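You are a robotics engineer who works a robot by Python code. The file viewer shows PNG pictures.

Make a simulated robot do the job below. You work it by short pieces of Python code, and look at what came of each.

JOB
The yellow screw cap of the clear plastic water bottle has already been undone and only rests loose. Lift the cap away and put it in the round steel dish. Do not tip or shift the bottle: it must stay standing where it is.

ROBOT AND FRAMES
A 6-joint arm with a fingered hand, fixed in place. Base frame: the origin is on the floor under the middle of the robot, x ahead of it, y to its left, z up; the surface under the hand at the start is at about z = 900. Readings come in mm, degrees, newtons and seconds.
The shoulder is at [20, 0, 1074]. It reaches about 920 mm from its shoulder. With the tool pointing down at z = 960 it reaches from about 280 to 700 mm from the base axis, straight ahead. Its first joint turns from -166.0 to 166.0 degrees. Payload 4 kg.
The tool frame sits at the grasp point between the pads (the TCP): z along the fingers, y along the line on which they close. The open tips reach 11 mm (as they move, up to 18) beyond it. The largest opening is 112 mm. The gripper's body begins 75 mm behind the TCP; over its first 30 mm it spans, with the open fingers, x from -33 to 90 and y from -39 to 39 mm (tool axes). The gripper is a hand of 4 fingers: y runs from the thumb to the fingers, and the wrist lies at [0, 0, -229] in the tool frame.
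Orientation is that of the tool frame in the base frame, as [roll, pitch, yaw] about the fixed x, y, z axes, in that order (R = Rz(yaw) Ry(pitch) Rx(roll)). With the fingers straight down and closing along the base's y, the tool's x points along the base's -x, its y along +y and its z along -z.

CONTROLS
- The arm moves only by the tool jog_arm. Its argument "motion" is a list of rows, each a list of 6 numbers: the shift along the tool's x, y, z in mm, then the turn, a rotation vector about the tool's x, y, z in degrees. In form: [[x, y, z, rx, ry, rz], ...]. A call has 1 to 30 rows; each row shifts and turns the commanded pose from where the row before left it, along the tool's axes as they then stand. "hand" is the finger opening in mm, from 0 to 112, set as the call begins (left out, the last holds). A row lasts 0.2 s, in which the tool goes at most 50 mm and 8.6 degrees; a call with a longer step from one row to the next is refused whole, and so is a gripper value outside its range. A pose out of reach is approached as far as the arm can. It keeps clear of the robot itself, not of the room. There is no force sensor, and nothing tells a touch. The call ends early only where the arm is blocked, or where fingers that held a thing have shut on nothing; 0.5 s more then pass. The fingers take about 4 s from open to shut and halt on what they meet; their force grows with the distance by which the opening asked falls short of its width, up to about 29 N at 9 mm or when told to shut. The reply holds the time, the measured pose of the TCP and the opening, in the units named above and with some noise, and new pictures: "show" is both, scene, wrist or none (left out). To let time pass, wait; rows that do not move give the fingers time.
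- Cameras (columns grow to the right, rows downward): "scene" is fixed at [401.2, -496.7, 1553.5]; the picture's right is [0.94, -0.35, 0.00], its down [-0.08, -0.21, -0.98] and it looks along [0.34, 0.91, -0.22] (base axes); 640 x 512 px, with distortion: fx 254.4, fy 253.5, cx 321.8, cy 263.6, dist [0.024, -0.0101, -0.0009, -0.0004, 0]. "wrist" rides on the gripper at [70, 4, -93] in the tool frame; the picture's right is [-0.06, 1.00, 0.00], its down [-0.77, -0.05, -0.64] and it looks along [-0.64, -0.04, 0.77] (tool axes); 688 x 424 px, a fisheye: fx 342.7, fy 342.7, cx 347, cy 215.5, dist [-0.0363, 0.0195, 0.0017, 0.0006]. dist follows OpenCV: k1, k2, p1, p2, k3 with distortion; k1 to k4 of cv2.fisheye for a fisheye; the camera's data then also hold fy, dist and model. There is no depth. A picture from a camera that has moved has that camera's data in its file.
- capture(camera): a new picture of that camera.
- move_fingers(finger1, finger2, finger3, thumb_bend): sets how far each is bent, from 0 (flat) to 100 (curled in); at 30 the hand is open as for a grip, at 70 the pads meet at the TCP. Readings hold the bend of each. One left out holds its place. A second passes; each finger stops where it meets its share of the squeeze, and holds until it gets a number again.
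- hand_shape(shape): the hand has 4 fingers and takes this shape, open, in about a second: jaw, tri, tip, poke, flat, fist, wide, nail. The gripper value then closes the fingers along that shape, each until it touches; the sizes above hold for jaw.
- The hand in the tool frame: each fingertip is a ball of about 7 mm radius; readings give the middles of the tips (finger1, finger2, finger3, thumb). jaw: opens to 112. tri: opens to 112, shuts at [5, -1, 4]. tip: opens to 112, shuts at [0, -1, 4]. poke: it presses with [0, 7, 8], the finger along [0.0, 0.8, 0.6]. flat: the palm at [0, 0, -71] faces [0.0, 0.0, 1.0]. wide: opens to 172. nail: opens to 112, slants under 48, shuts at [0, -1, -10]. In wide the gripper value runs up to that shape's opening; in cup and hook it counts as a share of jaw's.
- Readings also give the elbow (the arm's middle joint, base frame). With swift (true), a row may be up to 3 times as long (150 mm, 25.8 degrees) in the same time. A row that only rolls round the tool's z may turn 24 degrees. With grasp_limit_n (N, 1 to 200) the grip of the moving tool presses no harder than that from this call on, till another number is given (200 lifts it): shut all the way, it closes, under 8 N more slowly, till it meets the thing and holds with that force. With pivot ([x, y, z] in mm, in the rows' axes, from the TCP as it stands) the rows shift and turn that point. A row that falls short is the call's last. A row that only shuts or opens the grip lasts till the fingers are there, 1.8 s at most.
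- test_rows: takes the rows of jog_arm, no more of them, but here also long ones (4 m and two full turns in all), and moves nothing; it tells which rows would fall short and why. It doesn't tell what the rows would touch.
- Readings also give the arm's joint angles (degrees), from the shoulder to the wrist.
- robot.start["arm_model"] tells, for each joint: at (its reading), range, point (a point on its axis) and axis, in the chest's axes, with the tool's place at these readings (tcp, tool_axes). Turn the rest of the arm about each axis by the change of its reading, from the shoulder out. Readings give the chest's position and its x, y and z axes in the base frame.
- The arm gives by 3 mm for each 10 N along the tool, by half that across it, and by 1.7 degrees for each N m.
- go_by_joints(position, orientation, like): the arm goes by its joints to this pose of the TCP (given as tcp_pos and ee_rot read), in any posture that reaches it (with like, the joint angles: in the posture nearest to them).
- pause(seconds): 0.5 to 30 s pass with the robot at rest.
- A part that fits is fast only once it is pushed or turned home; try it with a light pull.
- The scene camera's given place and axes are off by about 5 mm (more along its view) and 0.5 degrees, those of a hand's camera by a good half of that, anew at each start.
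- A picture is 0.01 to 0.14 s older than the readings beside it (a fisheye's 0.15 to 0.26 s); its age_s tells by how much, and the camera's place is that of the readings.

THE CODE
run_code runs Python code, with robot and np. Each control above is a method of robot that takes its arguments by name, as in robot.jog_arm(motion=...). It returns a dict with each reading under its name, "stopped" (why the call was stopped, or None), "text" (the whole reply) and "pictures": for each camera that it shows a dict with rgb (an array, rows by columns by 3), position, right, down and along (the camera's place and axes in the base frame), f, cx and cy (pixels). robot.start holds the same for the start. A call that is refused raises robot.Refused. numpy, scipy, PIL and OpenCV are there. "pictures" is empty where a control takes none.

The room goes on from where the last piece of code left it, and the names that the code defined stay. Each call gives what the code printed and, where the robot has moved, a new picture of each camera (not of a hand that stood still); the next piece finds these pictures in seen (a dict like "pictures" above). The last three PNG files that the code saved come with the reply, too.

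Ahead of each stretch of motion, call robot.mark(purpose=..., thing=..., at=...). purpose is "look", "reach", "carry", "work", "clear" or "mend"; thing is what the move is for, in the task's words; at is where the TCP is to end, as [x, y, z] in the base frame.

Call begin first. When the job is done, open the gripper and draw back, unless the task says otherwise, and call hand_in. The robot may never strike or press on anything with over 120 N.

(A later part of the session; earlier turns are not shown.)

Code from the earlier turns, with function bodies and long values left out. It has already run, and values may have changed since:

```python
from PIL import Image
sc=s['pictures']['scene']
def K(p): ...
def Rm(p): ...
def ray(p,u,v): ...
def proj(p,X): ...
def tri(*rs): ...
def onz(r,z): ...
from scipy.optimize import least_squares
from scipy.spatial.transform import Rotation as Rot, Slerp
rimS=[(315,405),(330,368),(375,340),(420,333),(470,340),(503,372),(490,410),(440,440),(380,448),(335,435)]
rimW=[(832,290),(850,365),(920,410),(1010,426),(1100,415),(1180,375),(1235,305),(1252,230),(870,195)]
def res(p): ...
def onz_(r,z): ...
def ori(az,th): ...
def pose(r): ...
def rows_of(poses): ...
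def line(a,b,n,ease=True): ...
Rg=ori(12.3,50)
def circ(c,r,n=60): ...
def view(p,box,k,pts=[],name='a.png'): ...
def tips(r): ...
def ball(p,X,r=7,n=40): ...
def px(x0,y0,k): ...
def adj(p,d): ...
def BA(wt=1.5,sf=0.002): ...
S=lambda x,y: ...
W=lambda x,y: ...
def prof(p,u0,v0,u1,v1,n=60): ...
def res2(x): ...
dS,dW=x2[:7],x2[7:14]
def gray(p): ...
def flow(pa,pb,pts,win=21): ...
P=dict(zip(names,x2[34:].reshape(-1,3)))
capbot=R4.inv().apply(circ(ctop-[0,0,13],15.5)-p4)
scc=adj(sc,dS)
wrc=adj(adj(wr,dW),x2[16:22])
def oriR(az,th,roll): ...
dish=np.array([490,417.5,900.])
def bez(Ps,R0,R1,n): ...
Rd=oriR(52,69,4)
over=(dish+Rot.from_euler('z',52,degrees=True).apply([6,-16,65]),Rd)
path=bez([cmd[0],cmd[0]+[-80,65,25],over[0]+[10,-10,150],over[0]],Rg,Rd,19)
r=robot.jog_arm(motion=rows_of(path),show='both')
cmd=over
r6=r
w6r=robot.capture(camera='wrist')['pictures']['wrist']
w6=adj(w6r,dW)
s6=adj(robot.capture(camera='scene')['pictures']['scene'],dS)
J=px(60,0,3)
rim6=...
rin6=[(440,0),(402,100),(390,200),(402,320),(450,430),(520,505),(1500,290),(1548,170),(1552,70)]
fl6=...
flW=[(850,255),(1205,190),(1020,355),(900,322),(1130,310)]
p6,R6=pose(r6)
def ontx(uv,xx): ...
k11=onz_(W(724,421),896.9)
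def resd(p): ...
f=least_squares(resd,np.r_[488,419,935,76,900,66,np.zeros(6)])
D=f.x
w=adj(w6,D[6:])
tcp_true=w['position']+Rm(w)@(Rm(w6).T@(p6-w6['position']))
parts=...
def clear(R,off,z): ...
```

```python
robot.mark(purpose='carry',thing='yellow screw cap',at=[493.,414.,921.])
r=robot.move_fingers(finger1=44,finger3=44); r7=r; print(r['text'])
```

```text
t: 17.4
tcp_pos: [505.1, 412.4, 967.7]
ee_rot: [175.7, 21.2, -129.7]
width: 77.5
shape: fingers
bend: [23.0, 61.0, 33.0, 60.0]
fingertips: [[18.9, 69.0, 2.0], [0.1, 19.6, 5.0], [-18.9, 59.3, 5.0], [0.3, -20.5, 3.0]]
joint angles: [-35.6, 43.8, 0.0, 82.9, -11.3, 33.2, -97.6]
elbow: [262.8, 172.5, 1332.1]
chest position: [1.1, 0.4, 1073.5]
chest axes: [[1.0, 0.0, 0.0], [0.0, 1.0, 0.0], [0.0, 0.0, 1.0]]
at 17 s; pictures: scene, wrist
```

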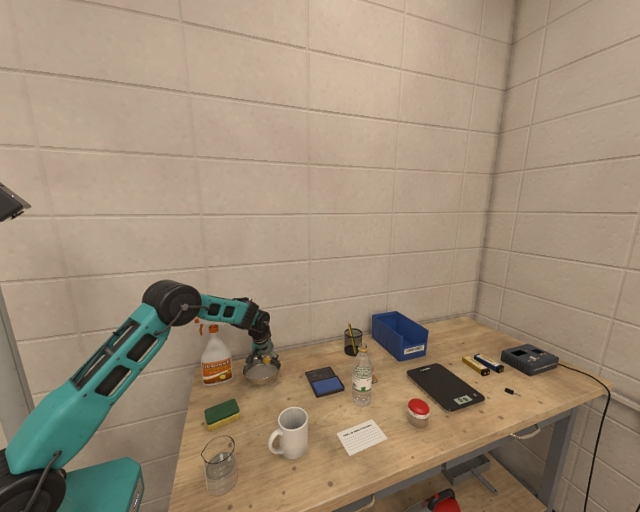

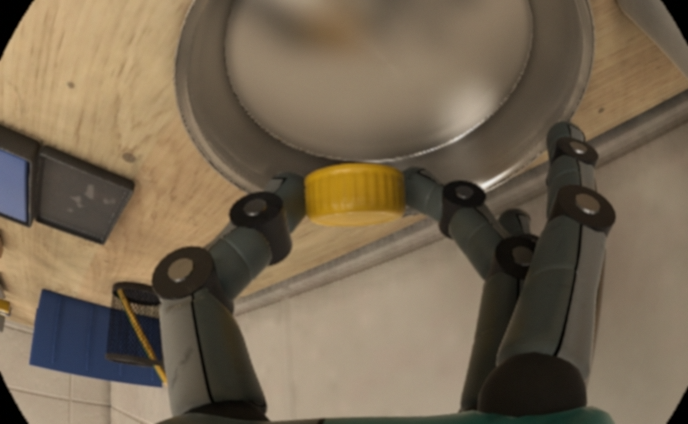

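```python
w7=adj(robot.capture(camera='wrist')['pictures']['wrist'],dW)
X=np.array([k11,P['k8'],onz_(ray(w,*J(1621,321)),897),onz_(ray(w,*J(228,548)),903),onz_(ray(w,*J(135,722)),903),onz_(ray(w,*J(95,568)),903),P['pen'],P['bin1']])
u0=proj(w,X);u1=flow(w,w7,u0,25);print((u1-u0).round(2).tolist())
f=least_squares(lambda d:np.r_[(proj(adj(w,d),X)-u1).ravel()/.2,d[3:]/.15],np.zeros(6),loss='soft_l1');print(f.x.round(2),Rm(w)@f.x[:3])
w7t=adj(w,f.x);w7t['rgb']=w7['rgb']
tcp7=w7t['position']+Rm(w7t)@(Rm(w6).T@(p6-w6['position']));print('tcp',tcp7, 'reading cam shift',w7['position']-w6['position'])
view(w7t,(60,0,660,330),3,[(circ([D[0],D[1],D[2]],D[3],120),(255,0,0)),(circ([D[0],D[1],D[4]],D[5],120),(0,0,255)),(np.array([[D[0],D[1],D[4]]]),(0,0,255))],'a.png')
print(ontx((566,141),19),ontx((515,225),-19))
view(scc,(230,345,295,400),16,[(circ([D[0],D[1],D[2]],D[3],60),(255,0,0)),(circ([D[0],D[1],D[4]],D[5],60),(0,0,255)),(circ([D[0],D[1],897],D[5],60),(0,255,0))],'b.png')
view(wrc,(385,185,495,275),10,[(circ([D[0],D[1],D[2]],D[3],60),(255,0,0)),(circ([D[0],D[1],D[4]],D[5],60),(0,0,255)),(np.array([[D[0],D[1],D[4]]]),(0,0,255))],'c.png')
```

```text
[[-2.77, 2.86], [-1.99, 2.76], [0.8, 3.19], [-1.7, 2.69], [-1.38, 1.98], [-1.82, 2.47], [-1.17, 1.53], [-1.2, 0.84]]
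[ 0.21 -2.04  1.03  0.01  0.11 -0.11] [-0.36818616  0.20738129 -2.25445891]
tcp [506.06612334 412.57603983 963.69143334] reading cam shift [ 0.00367984 -0.00408958  0.2004838 ]
[19.  73.4  5.2] [-19.   62.2   6.1]
at 17 s; pictures: a.png, b.png, c.png
```

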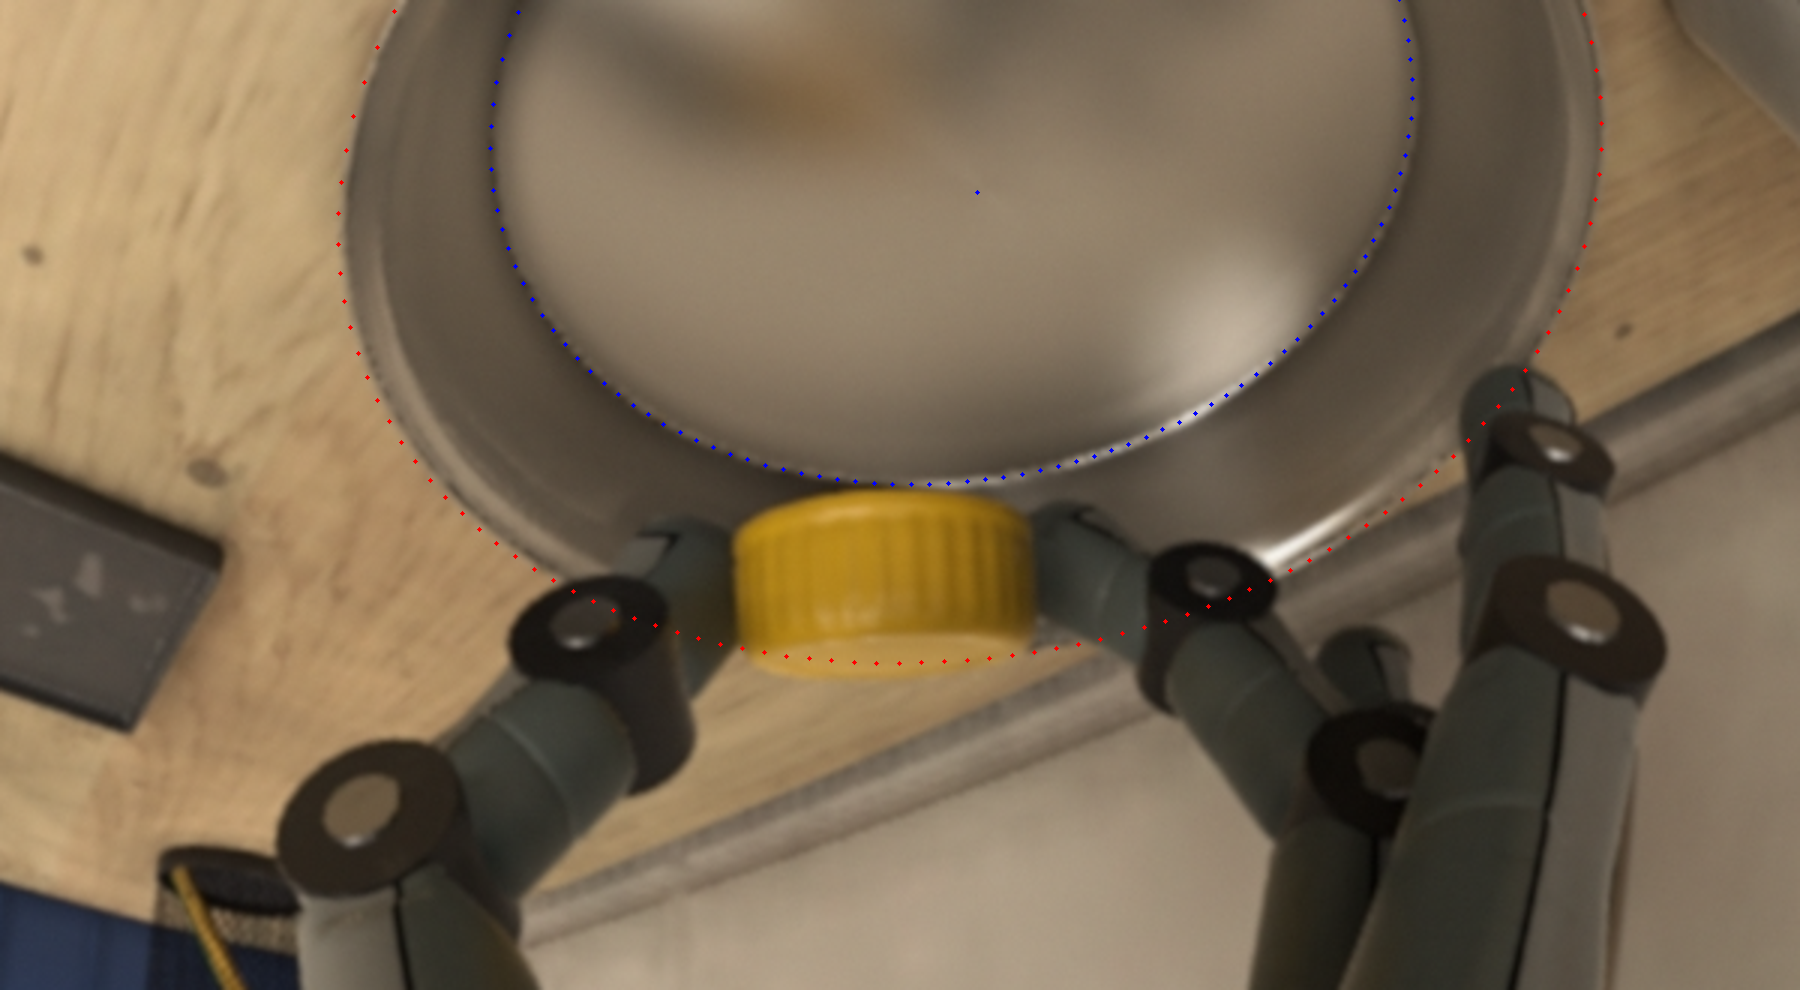

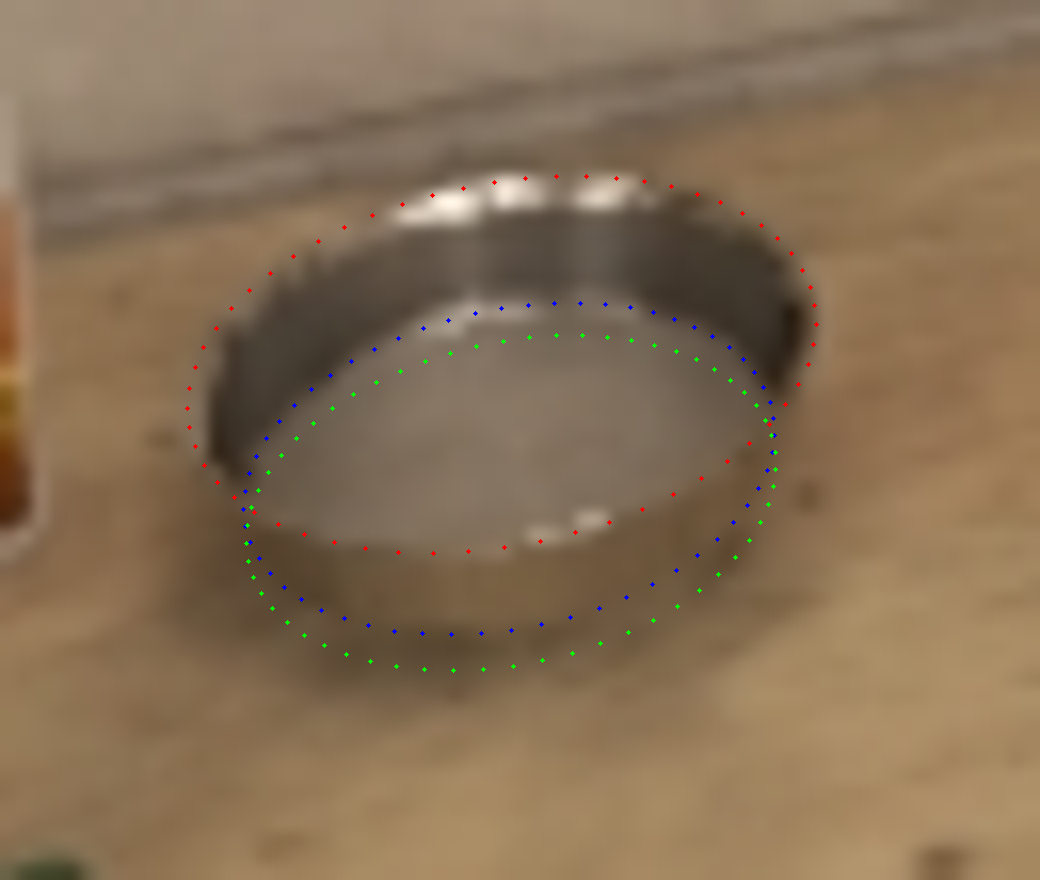

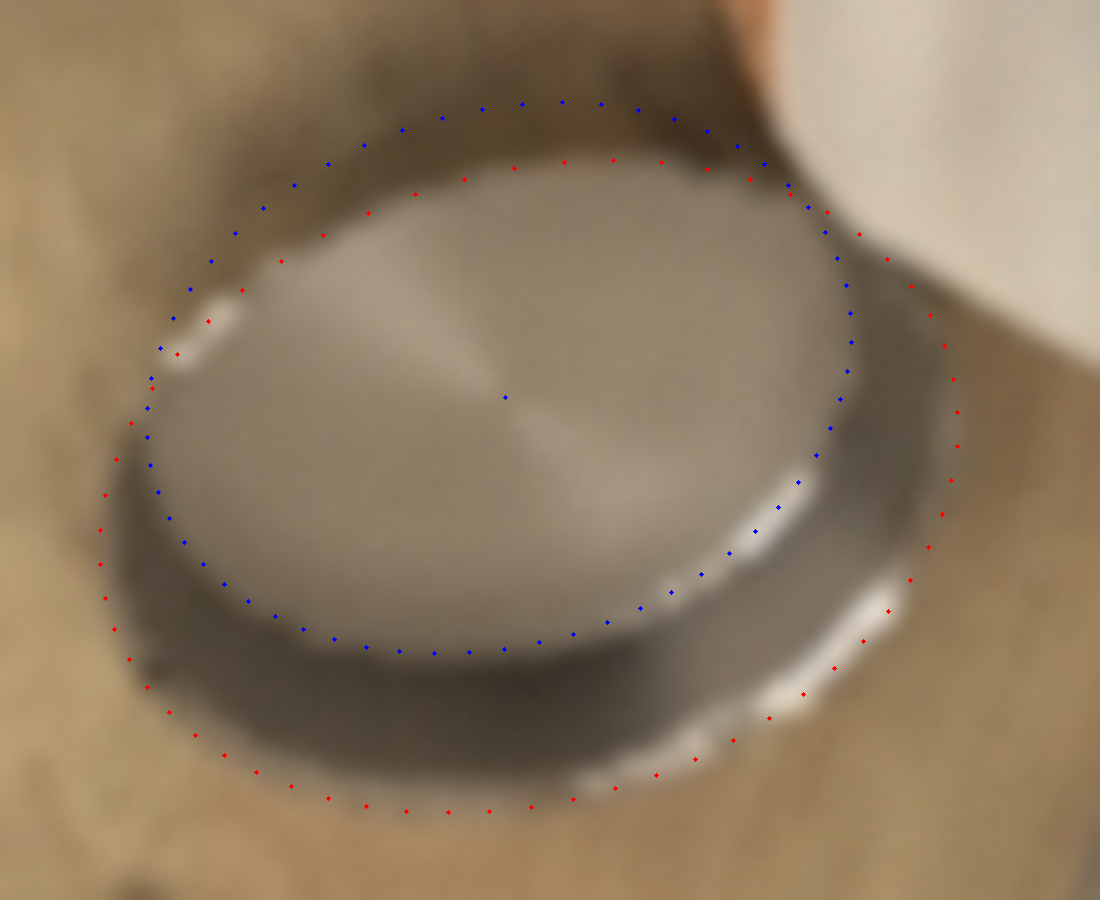

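```python
def seg(a,b,ra,rb,n=6): return [(np.array(a)+(np.array(b)-np.array(a))*t,ra+(rb-ra)*t) for t in np.linspace(0,1,n)]
TH=seg([0,-21.6,5],[0,-28,-11.5],7.7,8.5)+seg([0,-28,-11.5],[0,-42.8,-35.5],8.5,9.5)
F1=seg([19,72,3.5],[19,63,-15],7,8)+seg([19,63,-15],[19,49.5,-40],8,9)
F3=seg([-19,61,5.5],[-19,56,-14],7,8)
wall=np.array([[D[5]+(71-D[5])*t,D[4]+(D[2]-D[4])*t] for t in np.linspace(0,1,30)]+[[73,D[2]],[75,D[2]]])
def cl(R,p,S_):
    X=np.array([p+R.apply(c) for c,_ in S_]);rad=np.array([q for _,q in S_]);rz=np.c_[np.linalg.norm(X[:,:2]-D[:2],axis=1),X[:,2]]
    return round(float((np.linalg.norm(rz[:,None]-wall[None],axis=2).min(1)-rad).min()),1),round(float((X[:,2]-rad-D[4]).min()),1)
for th,ro in ((69,4),(72,3),(74,2)):
  R=oriR(52,th,ro)
  for ox,oy in ((4,-17),(8,-17),(4,-20),(8,-20),(8,-22)):
    p=np.r_[D[:2],D[4]+14.5]+Rot.from_euler('z',52,degrees=True).apply([ox,oy,0])
    print(th,ro,ox,oy,cl(R,p,TH),cl(R,p,F1),cl(R,p,F3),'cap',(p[2]+R.apply(capbot)[:,2].min()-D[4]).round(1),p.round(1))
```

```text
69 4 4 -17 (6.3, 0.6) (1.9, 2.5) (11.4, 13.4) cap 2.5 [500.8 408.7 921.1]
69 4 8 -17 (6.6, 0.6) (2.7, 2.5) (9.5, 13.4) cap 2.5 [503.3 411.8 921.1]
69 4 4 -20 (4.2, 0.6) (4.8, 2.5) (14.0, 13.4) cap 2.5 [503.2 406.8 921.1]
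69 4 8 -20 (4.4, 0.6) (5.5, 2.5) (11.9, 13.4) cap 2.5 [505.6 410.  921.1]
69 4 8 -22 (2.9, 0.6) (7.5, 2.5) (13.5, 13.4) cap 2.5 [507.2 408.7 921.1]
72 3 4 -17 (7.6, 0.9) (1.9, 2.1) (10.8, 11.3) cap 1.8 [500.8 408.7 921.1]
72 3 8 -17 (7.8, 0.9) (2.6, 2.1) (8.8, 11.3) cap 1.8 [503.3 411.8 921.1]
72 3 4 -20 (5.4, 0.9) (4.7, 2.1) (13.3, 11.3) cap 1.8 [503.2 406.8 921.1]
72 3 8 -20 (5.6, 0.9) (5.5, 2.1) (11.3, 11.3) cap 1.8 [505.6 410.  921.1]
72 3 8 -22 (3.8, 0.9) (7.4, 2.1) (12.9, 11.3) cap 1.8 [507.2 408.7 921.1]
74 2 4 -17 (8.7, 1.2) (1.8, 1.4) (10.3, 9.6) cap 1.4 [500.8 408.7 921.1]
74 2 8 -17 (8.8, 1.2) (2.5, 1.4) (8.4, 9.6) cap 1.4 [503.3 411.8 921.1]
74 2 4 -20 (6.3, 1.2) (4.6, 1.4) (12.9, 9.6) cap 1.4 [503.2 406.8 921.1]
74 2 8 -20 (6.4, 1.2) (5.4, 1.4) (10.8, 9.6) cap 1.4 [505.6 410.  921.1]
74 2 8 -22 (4.7, 1.2) (7.3, 1.4) (12.4, 9.6) cap 1.4 [507.2 408.7 921.1]
at 17 s; pictures: none, as the robot has not moved
```

```python
put=(np.array([505.0,409.1,921.8]),oriR(52,72,3))
robot.mark(purpose='carry',thing='yellow screw cap',at=[float(v) for v in put[0]])
path=bez([cmd[0],put[0]+[0,0,32],put[0]+[0,0,10],put[0]],cmd[1],put[1],8)
r=robot.jog_arm(motion=rows_of(path),show='both'); cmd=put; r8=r; print(r['text'])
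w8=adj(robot.capture(camera='wrist')['pictures']['wrist'],dW)
view(w8,(0,0,688,424),2,[(circ([D[0],D[1],D[2]],D[3],120),(255,0,0)),(circ([D[0],D[1],D[4]],D[5],120),(0,0,255)),(np.array([k11,P['k8']]),(0,255,0))],'a.png')
s8=adj(robot.capture(camera='scene')['pictures']['scene'],dS)
view(s8,(225,330,300,400),14,[(circ([D[0],D[1],D[2]],D[3],60),(255,0,0))],'b.png')
```

```text
t: 19.5
tcp_pos: [504.9, 408.3, 927.1]
ee_rot: [177.2, 18.4, -128.7]
width: 73.4
shape: fingers
bend: [27.0, 61.0, 35.0, 60.0]
fingertips: [[19.2, 64.8, 3.1], [0.1, 19.6, 5.0], [-19.4, 54.7, 5.2], [-0.3, -20.8, 1.9]]
joint angles: [-36.5, 47.6, 0.0, 82.4, -8.7, 32.6, -99.4]
elbow: [272.6, 185.9, 1307.6]
joints allow a turn about the tool's z of: [270.0, -70.0]
chest position: [1.0, 0.3, 1073.5]
chest axes: [[1.0, 0.0, 0.0001], [0.0, 1.0, 0.0001], [-0.0001, -0.0001, 1.0]]
at 19 s; pictures: scene, wrist, a.png, b.png
```

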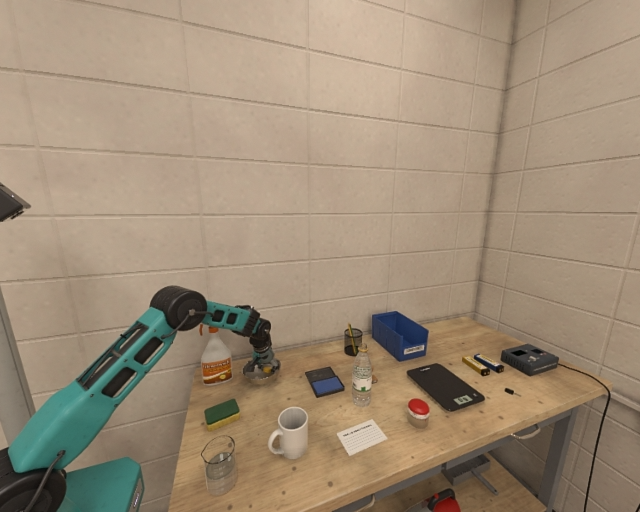

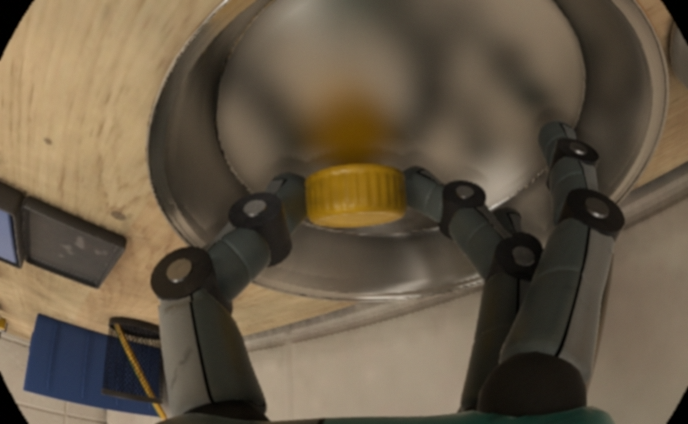

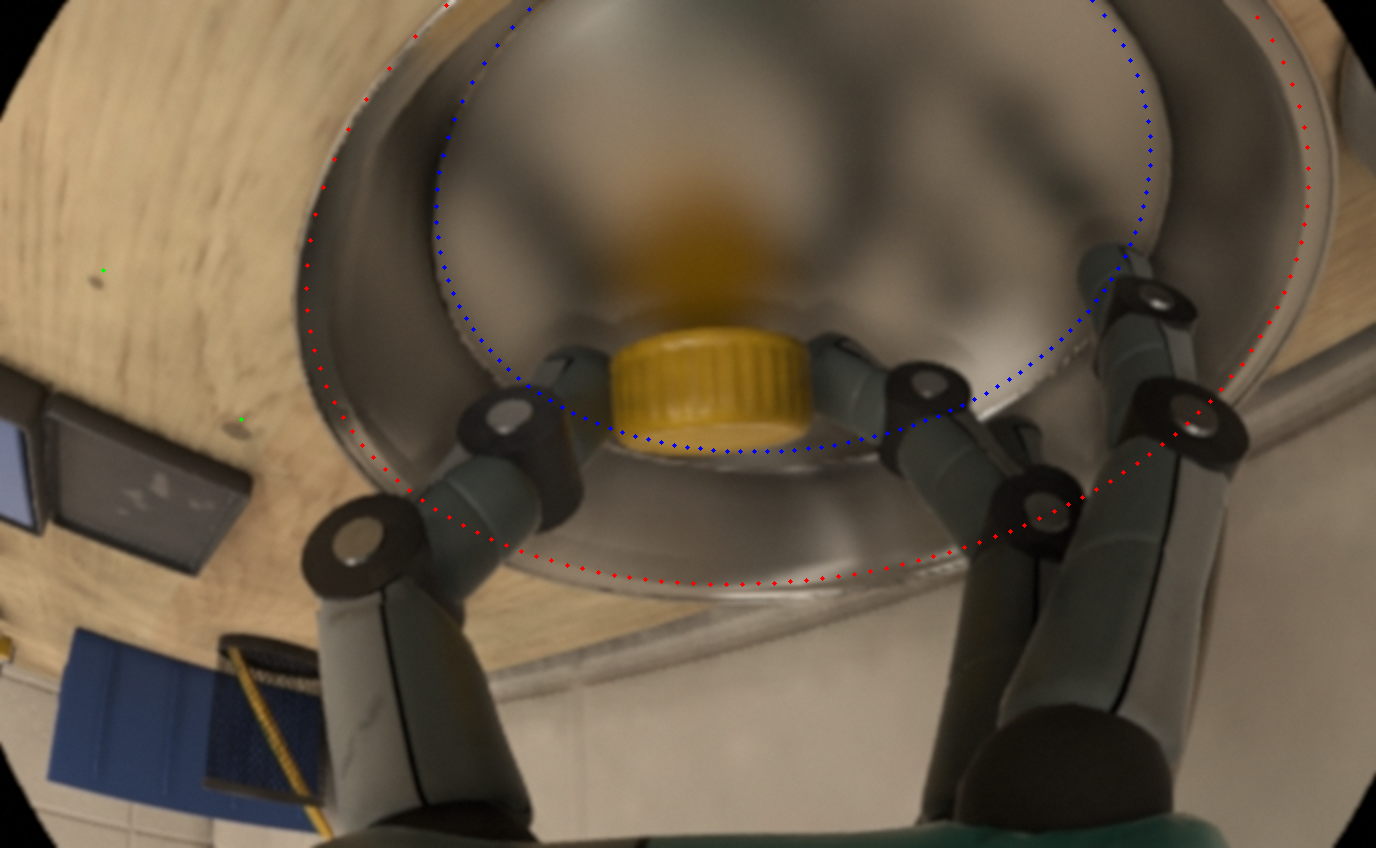

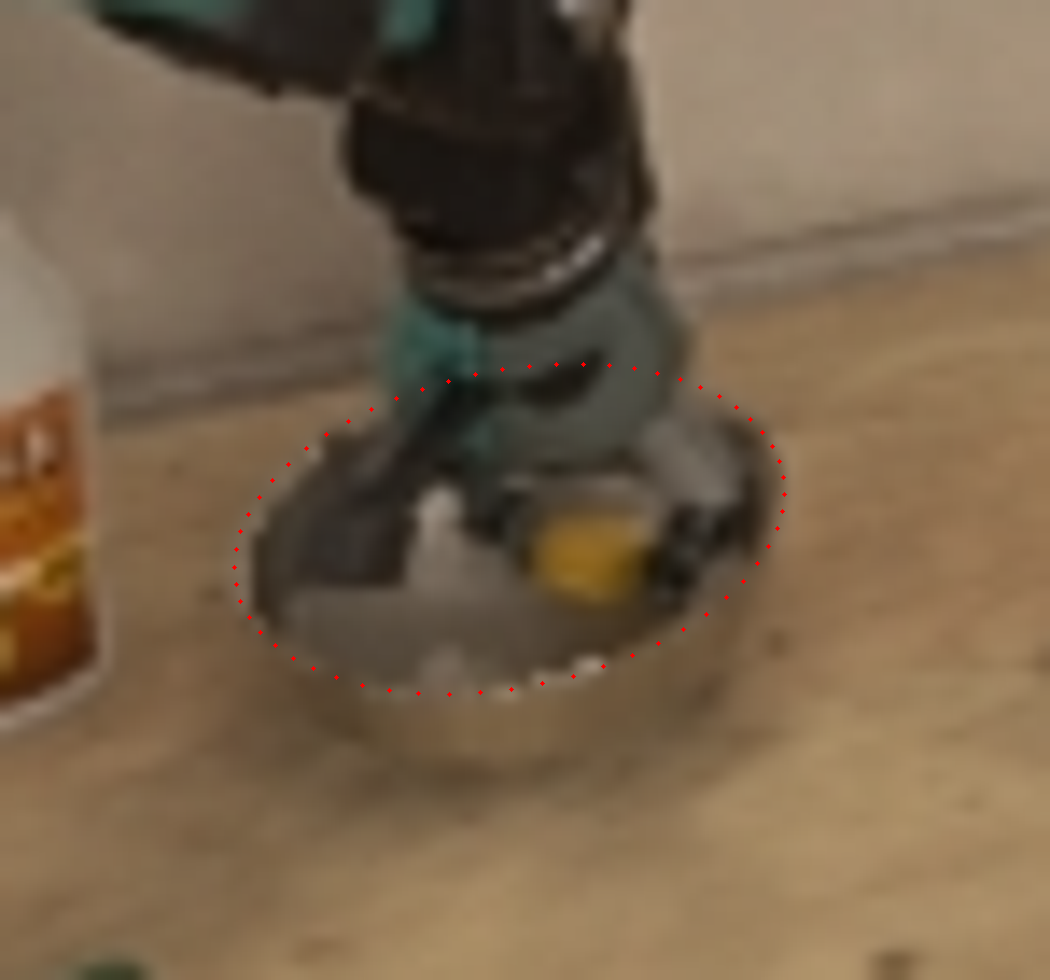

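```python
out=(cmd[0]+[-5,-45,150],cmd[1])
robot.mark(purpose='clear',thing='yellow screw cap',at=[float(v) for v in out[0]])
r=robot.move_fingers(finger2=46,thumb_bend=58); r9=r; print(r['text'])
```

```text
t: 20.6
tcp_pos: [504.3, 408.8, 927.2]
ee_rot: [176.8, 18.4, -128.8]
width: 74.6
shape: fingers
bend: [29.0, 56.0, 40.0, 57.0]
fingertips: [[19.3, 63.4, 3.3], [-0.6, 26.2, 6.2], [-19.1, 48.9, 4.8], [0.4, -23.6, 0.5]]
joint angles: [-36.3, 47.7, 0.0, 82.3, -9.2, 32.6, -99.3]
elbow: [274.2, 185.6, 1304.9]
chest position: [1.0, 0.3, 1073.5]
chest axes: [[1.0, 0.0, 0.0001], [0.0, 1.0, 0.0001], [-0.0001, -0.0001, 1.0]]
at 21 s; pictures: scene, wrist
```

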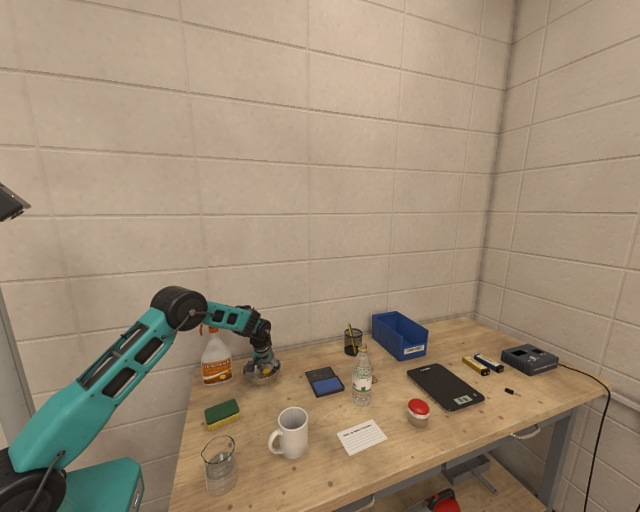

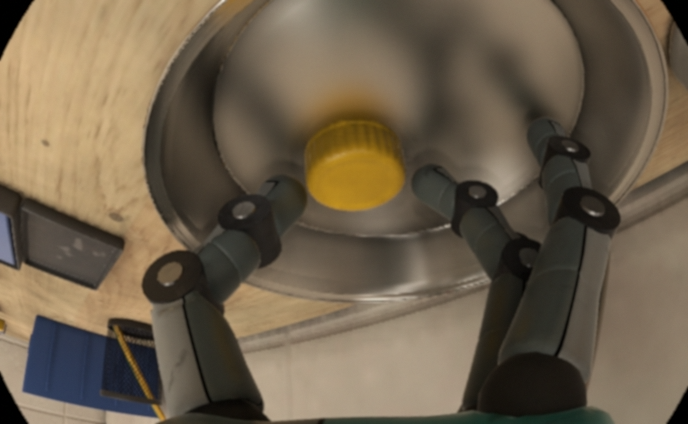

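```python
mid=(cmd[0]+[1.5,-1.2,55],cmd[1]); out=(cmd[0]+[0,-45,160],cmd[1])
robot.mark(purpose='clear',thing='yellow screw cap',at=[float(v) for v in out[0]])
ps=[(cmd[0]+(mid[0]-cmd[0])*u,cmd[1]) for u in (0,.1,.3,.6,1)]
r=robot.jog_arm(motion=rows_of(ps)); print(r['stopped'],r['tcp_pos'])
ps=[(mid[0]+(out[0]-mid[0])*u,cmd[1]) for u in (0,.2,.45,.7,.88,.97,1)]
r=robot.jog_arm(motion=rows_of(ps),hand=112,grasp_limit_n=200,show='both'); cmd=out; print(r['text'])
s9=robot.capture(camera='scene')['pictures']['scene']
chk=[(360,372),(360,385),(360,398),(418,410),(325,380),(262,374),(217,372),(292,432),(222,414),(220,465),(353,340)]
print((flow(sc,s9,chk,21)-chk).round(2).tolist())
a=np.vstack([q['rgb'][310:450,185:445] for q in (sc,s9)]);Image.fromarray(a).resize((260*5,280*5),Image.BICUBIC).save('a.png')
```

```text
None [505.9, 408.6, 978.8]
t: 23.5
tcp_pos: [505.1, 364.3, 1082.2]
ee_rot: [176.7, 18.2, -129.0]
width: 111.9
shape: tip
bend: [2.0, 30.0, 2.0, 28.0]
fingertips: [[19.7, 85.8, -10.6], [0.3, 63.0, 3.9], [-18.6, 85.9, -9.8], [-0.2, -64.8, 2.4]]
joint angles: [-31.7, 34.1, 0.0, 77.5, -14.6, 51.3, -97.2]
elbow: [231.4, 129.3, 1375.3]
joints allow a turn about the tool's z of: [270.0, -70.0]
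chest position: [1.1, 0.4, 1073.5]
chest axes: [[1.0, 0.0, 0.0], [0.0, 1.0, 0.0], [0.0, 0.0, 1.0]]
[[1.87, -0.16], [1.6, -0.17], [1.52, -0.09], [-0.03, 0.02], [0.07, 0.0], [-0.17, 0.03], [-0.02, -0.02], [0.06, 0.01], [0.03, -0.04], [0.02, -0.04], [0.44, 0.23]]
at 24 s; pictures: scene, wrist, a.png
```

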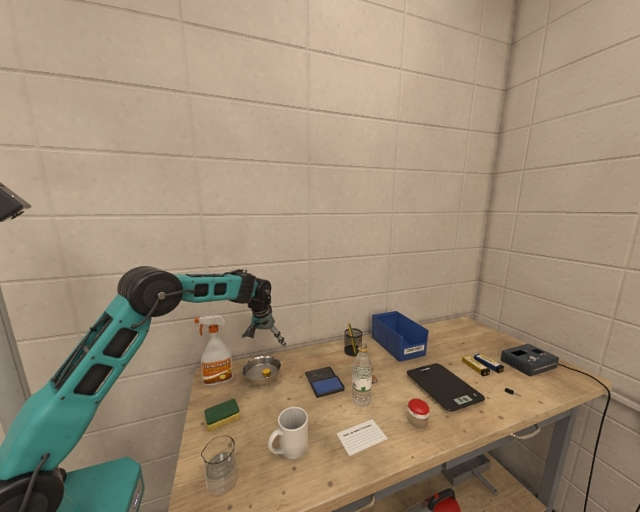

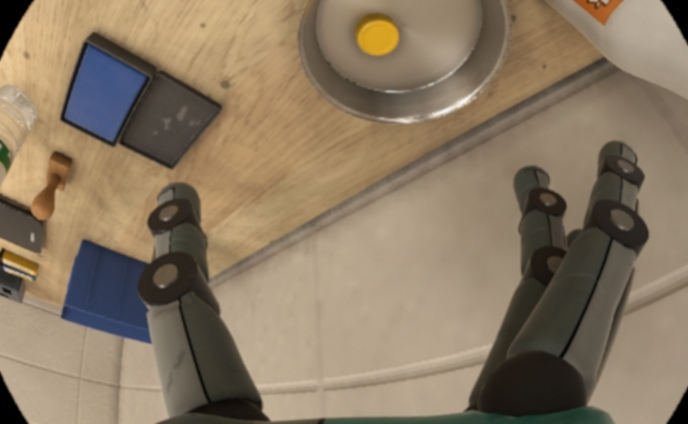

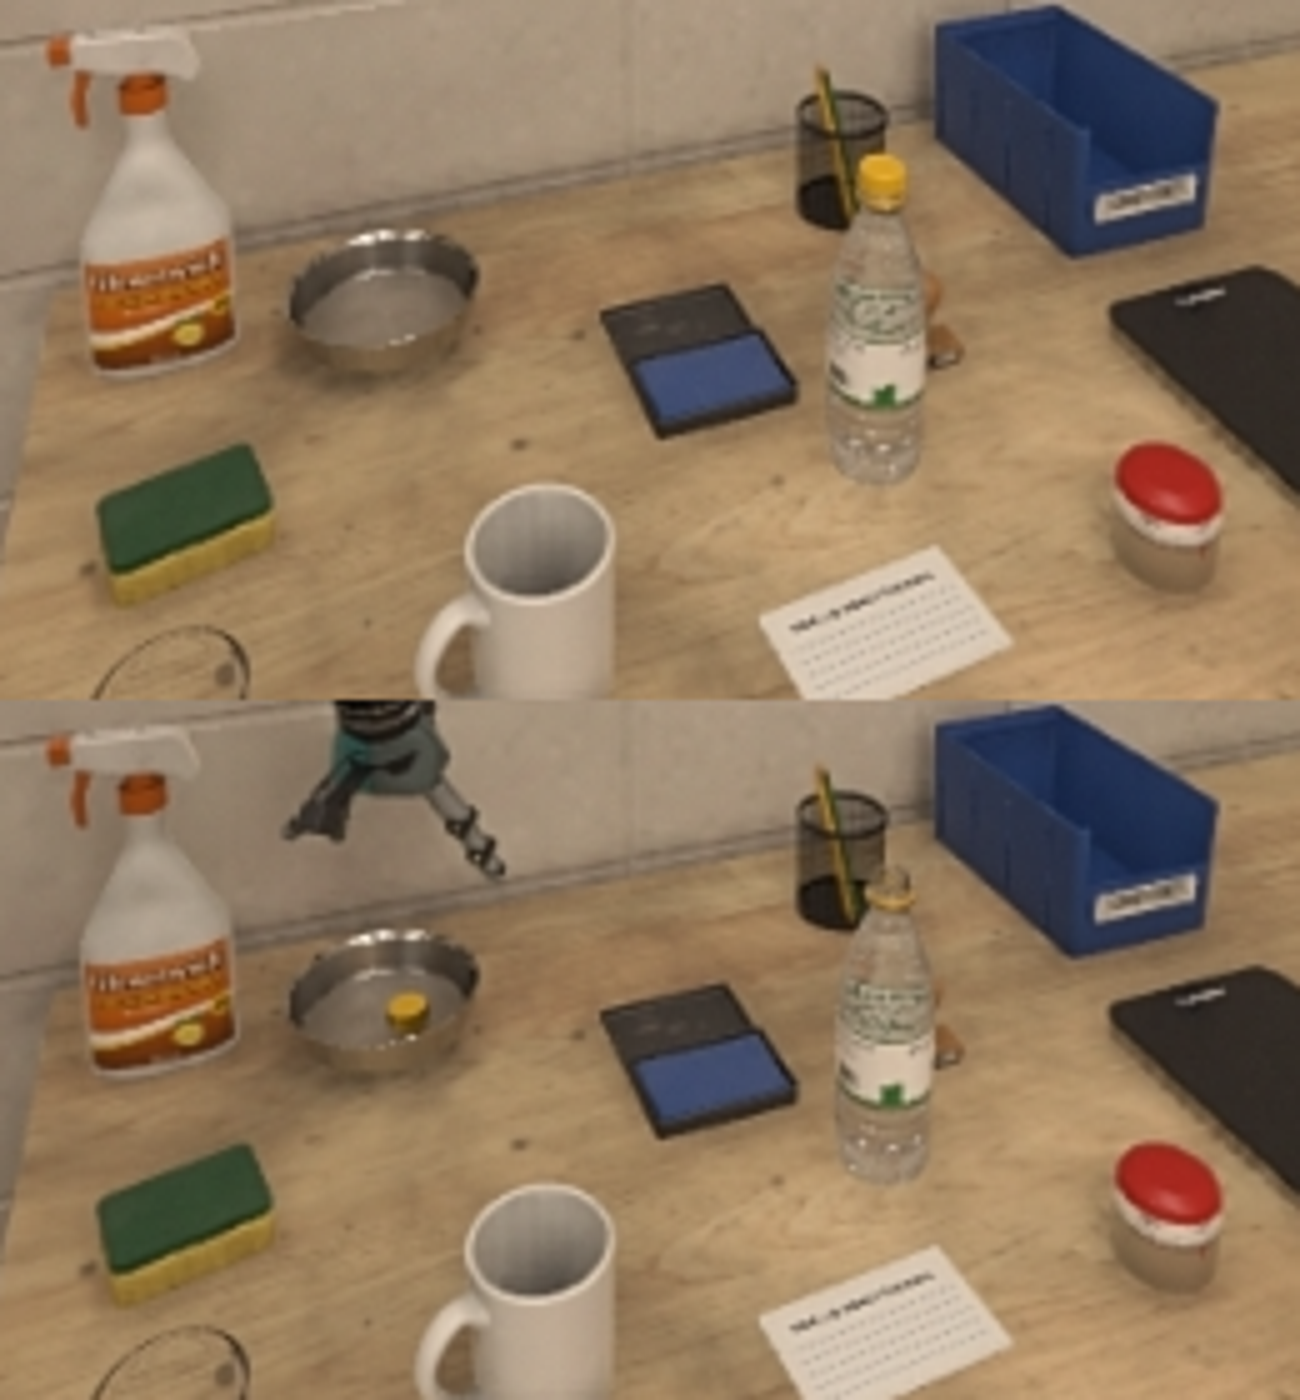

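Request:
hand_in()

```text
Handed in.
```

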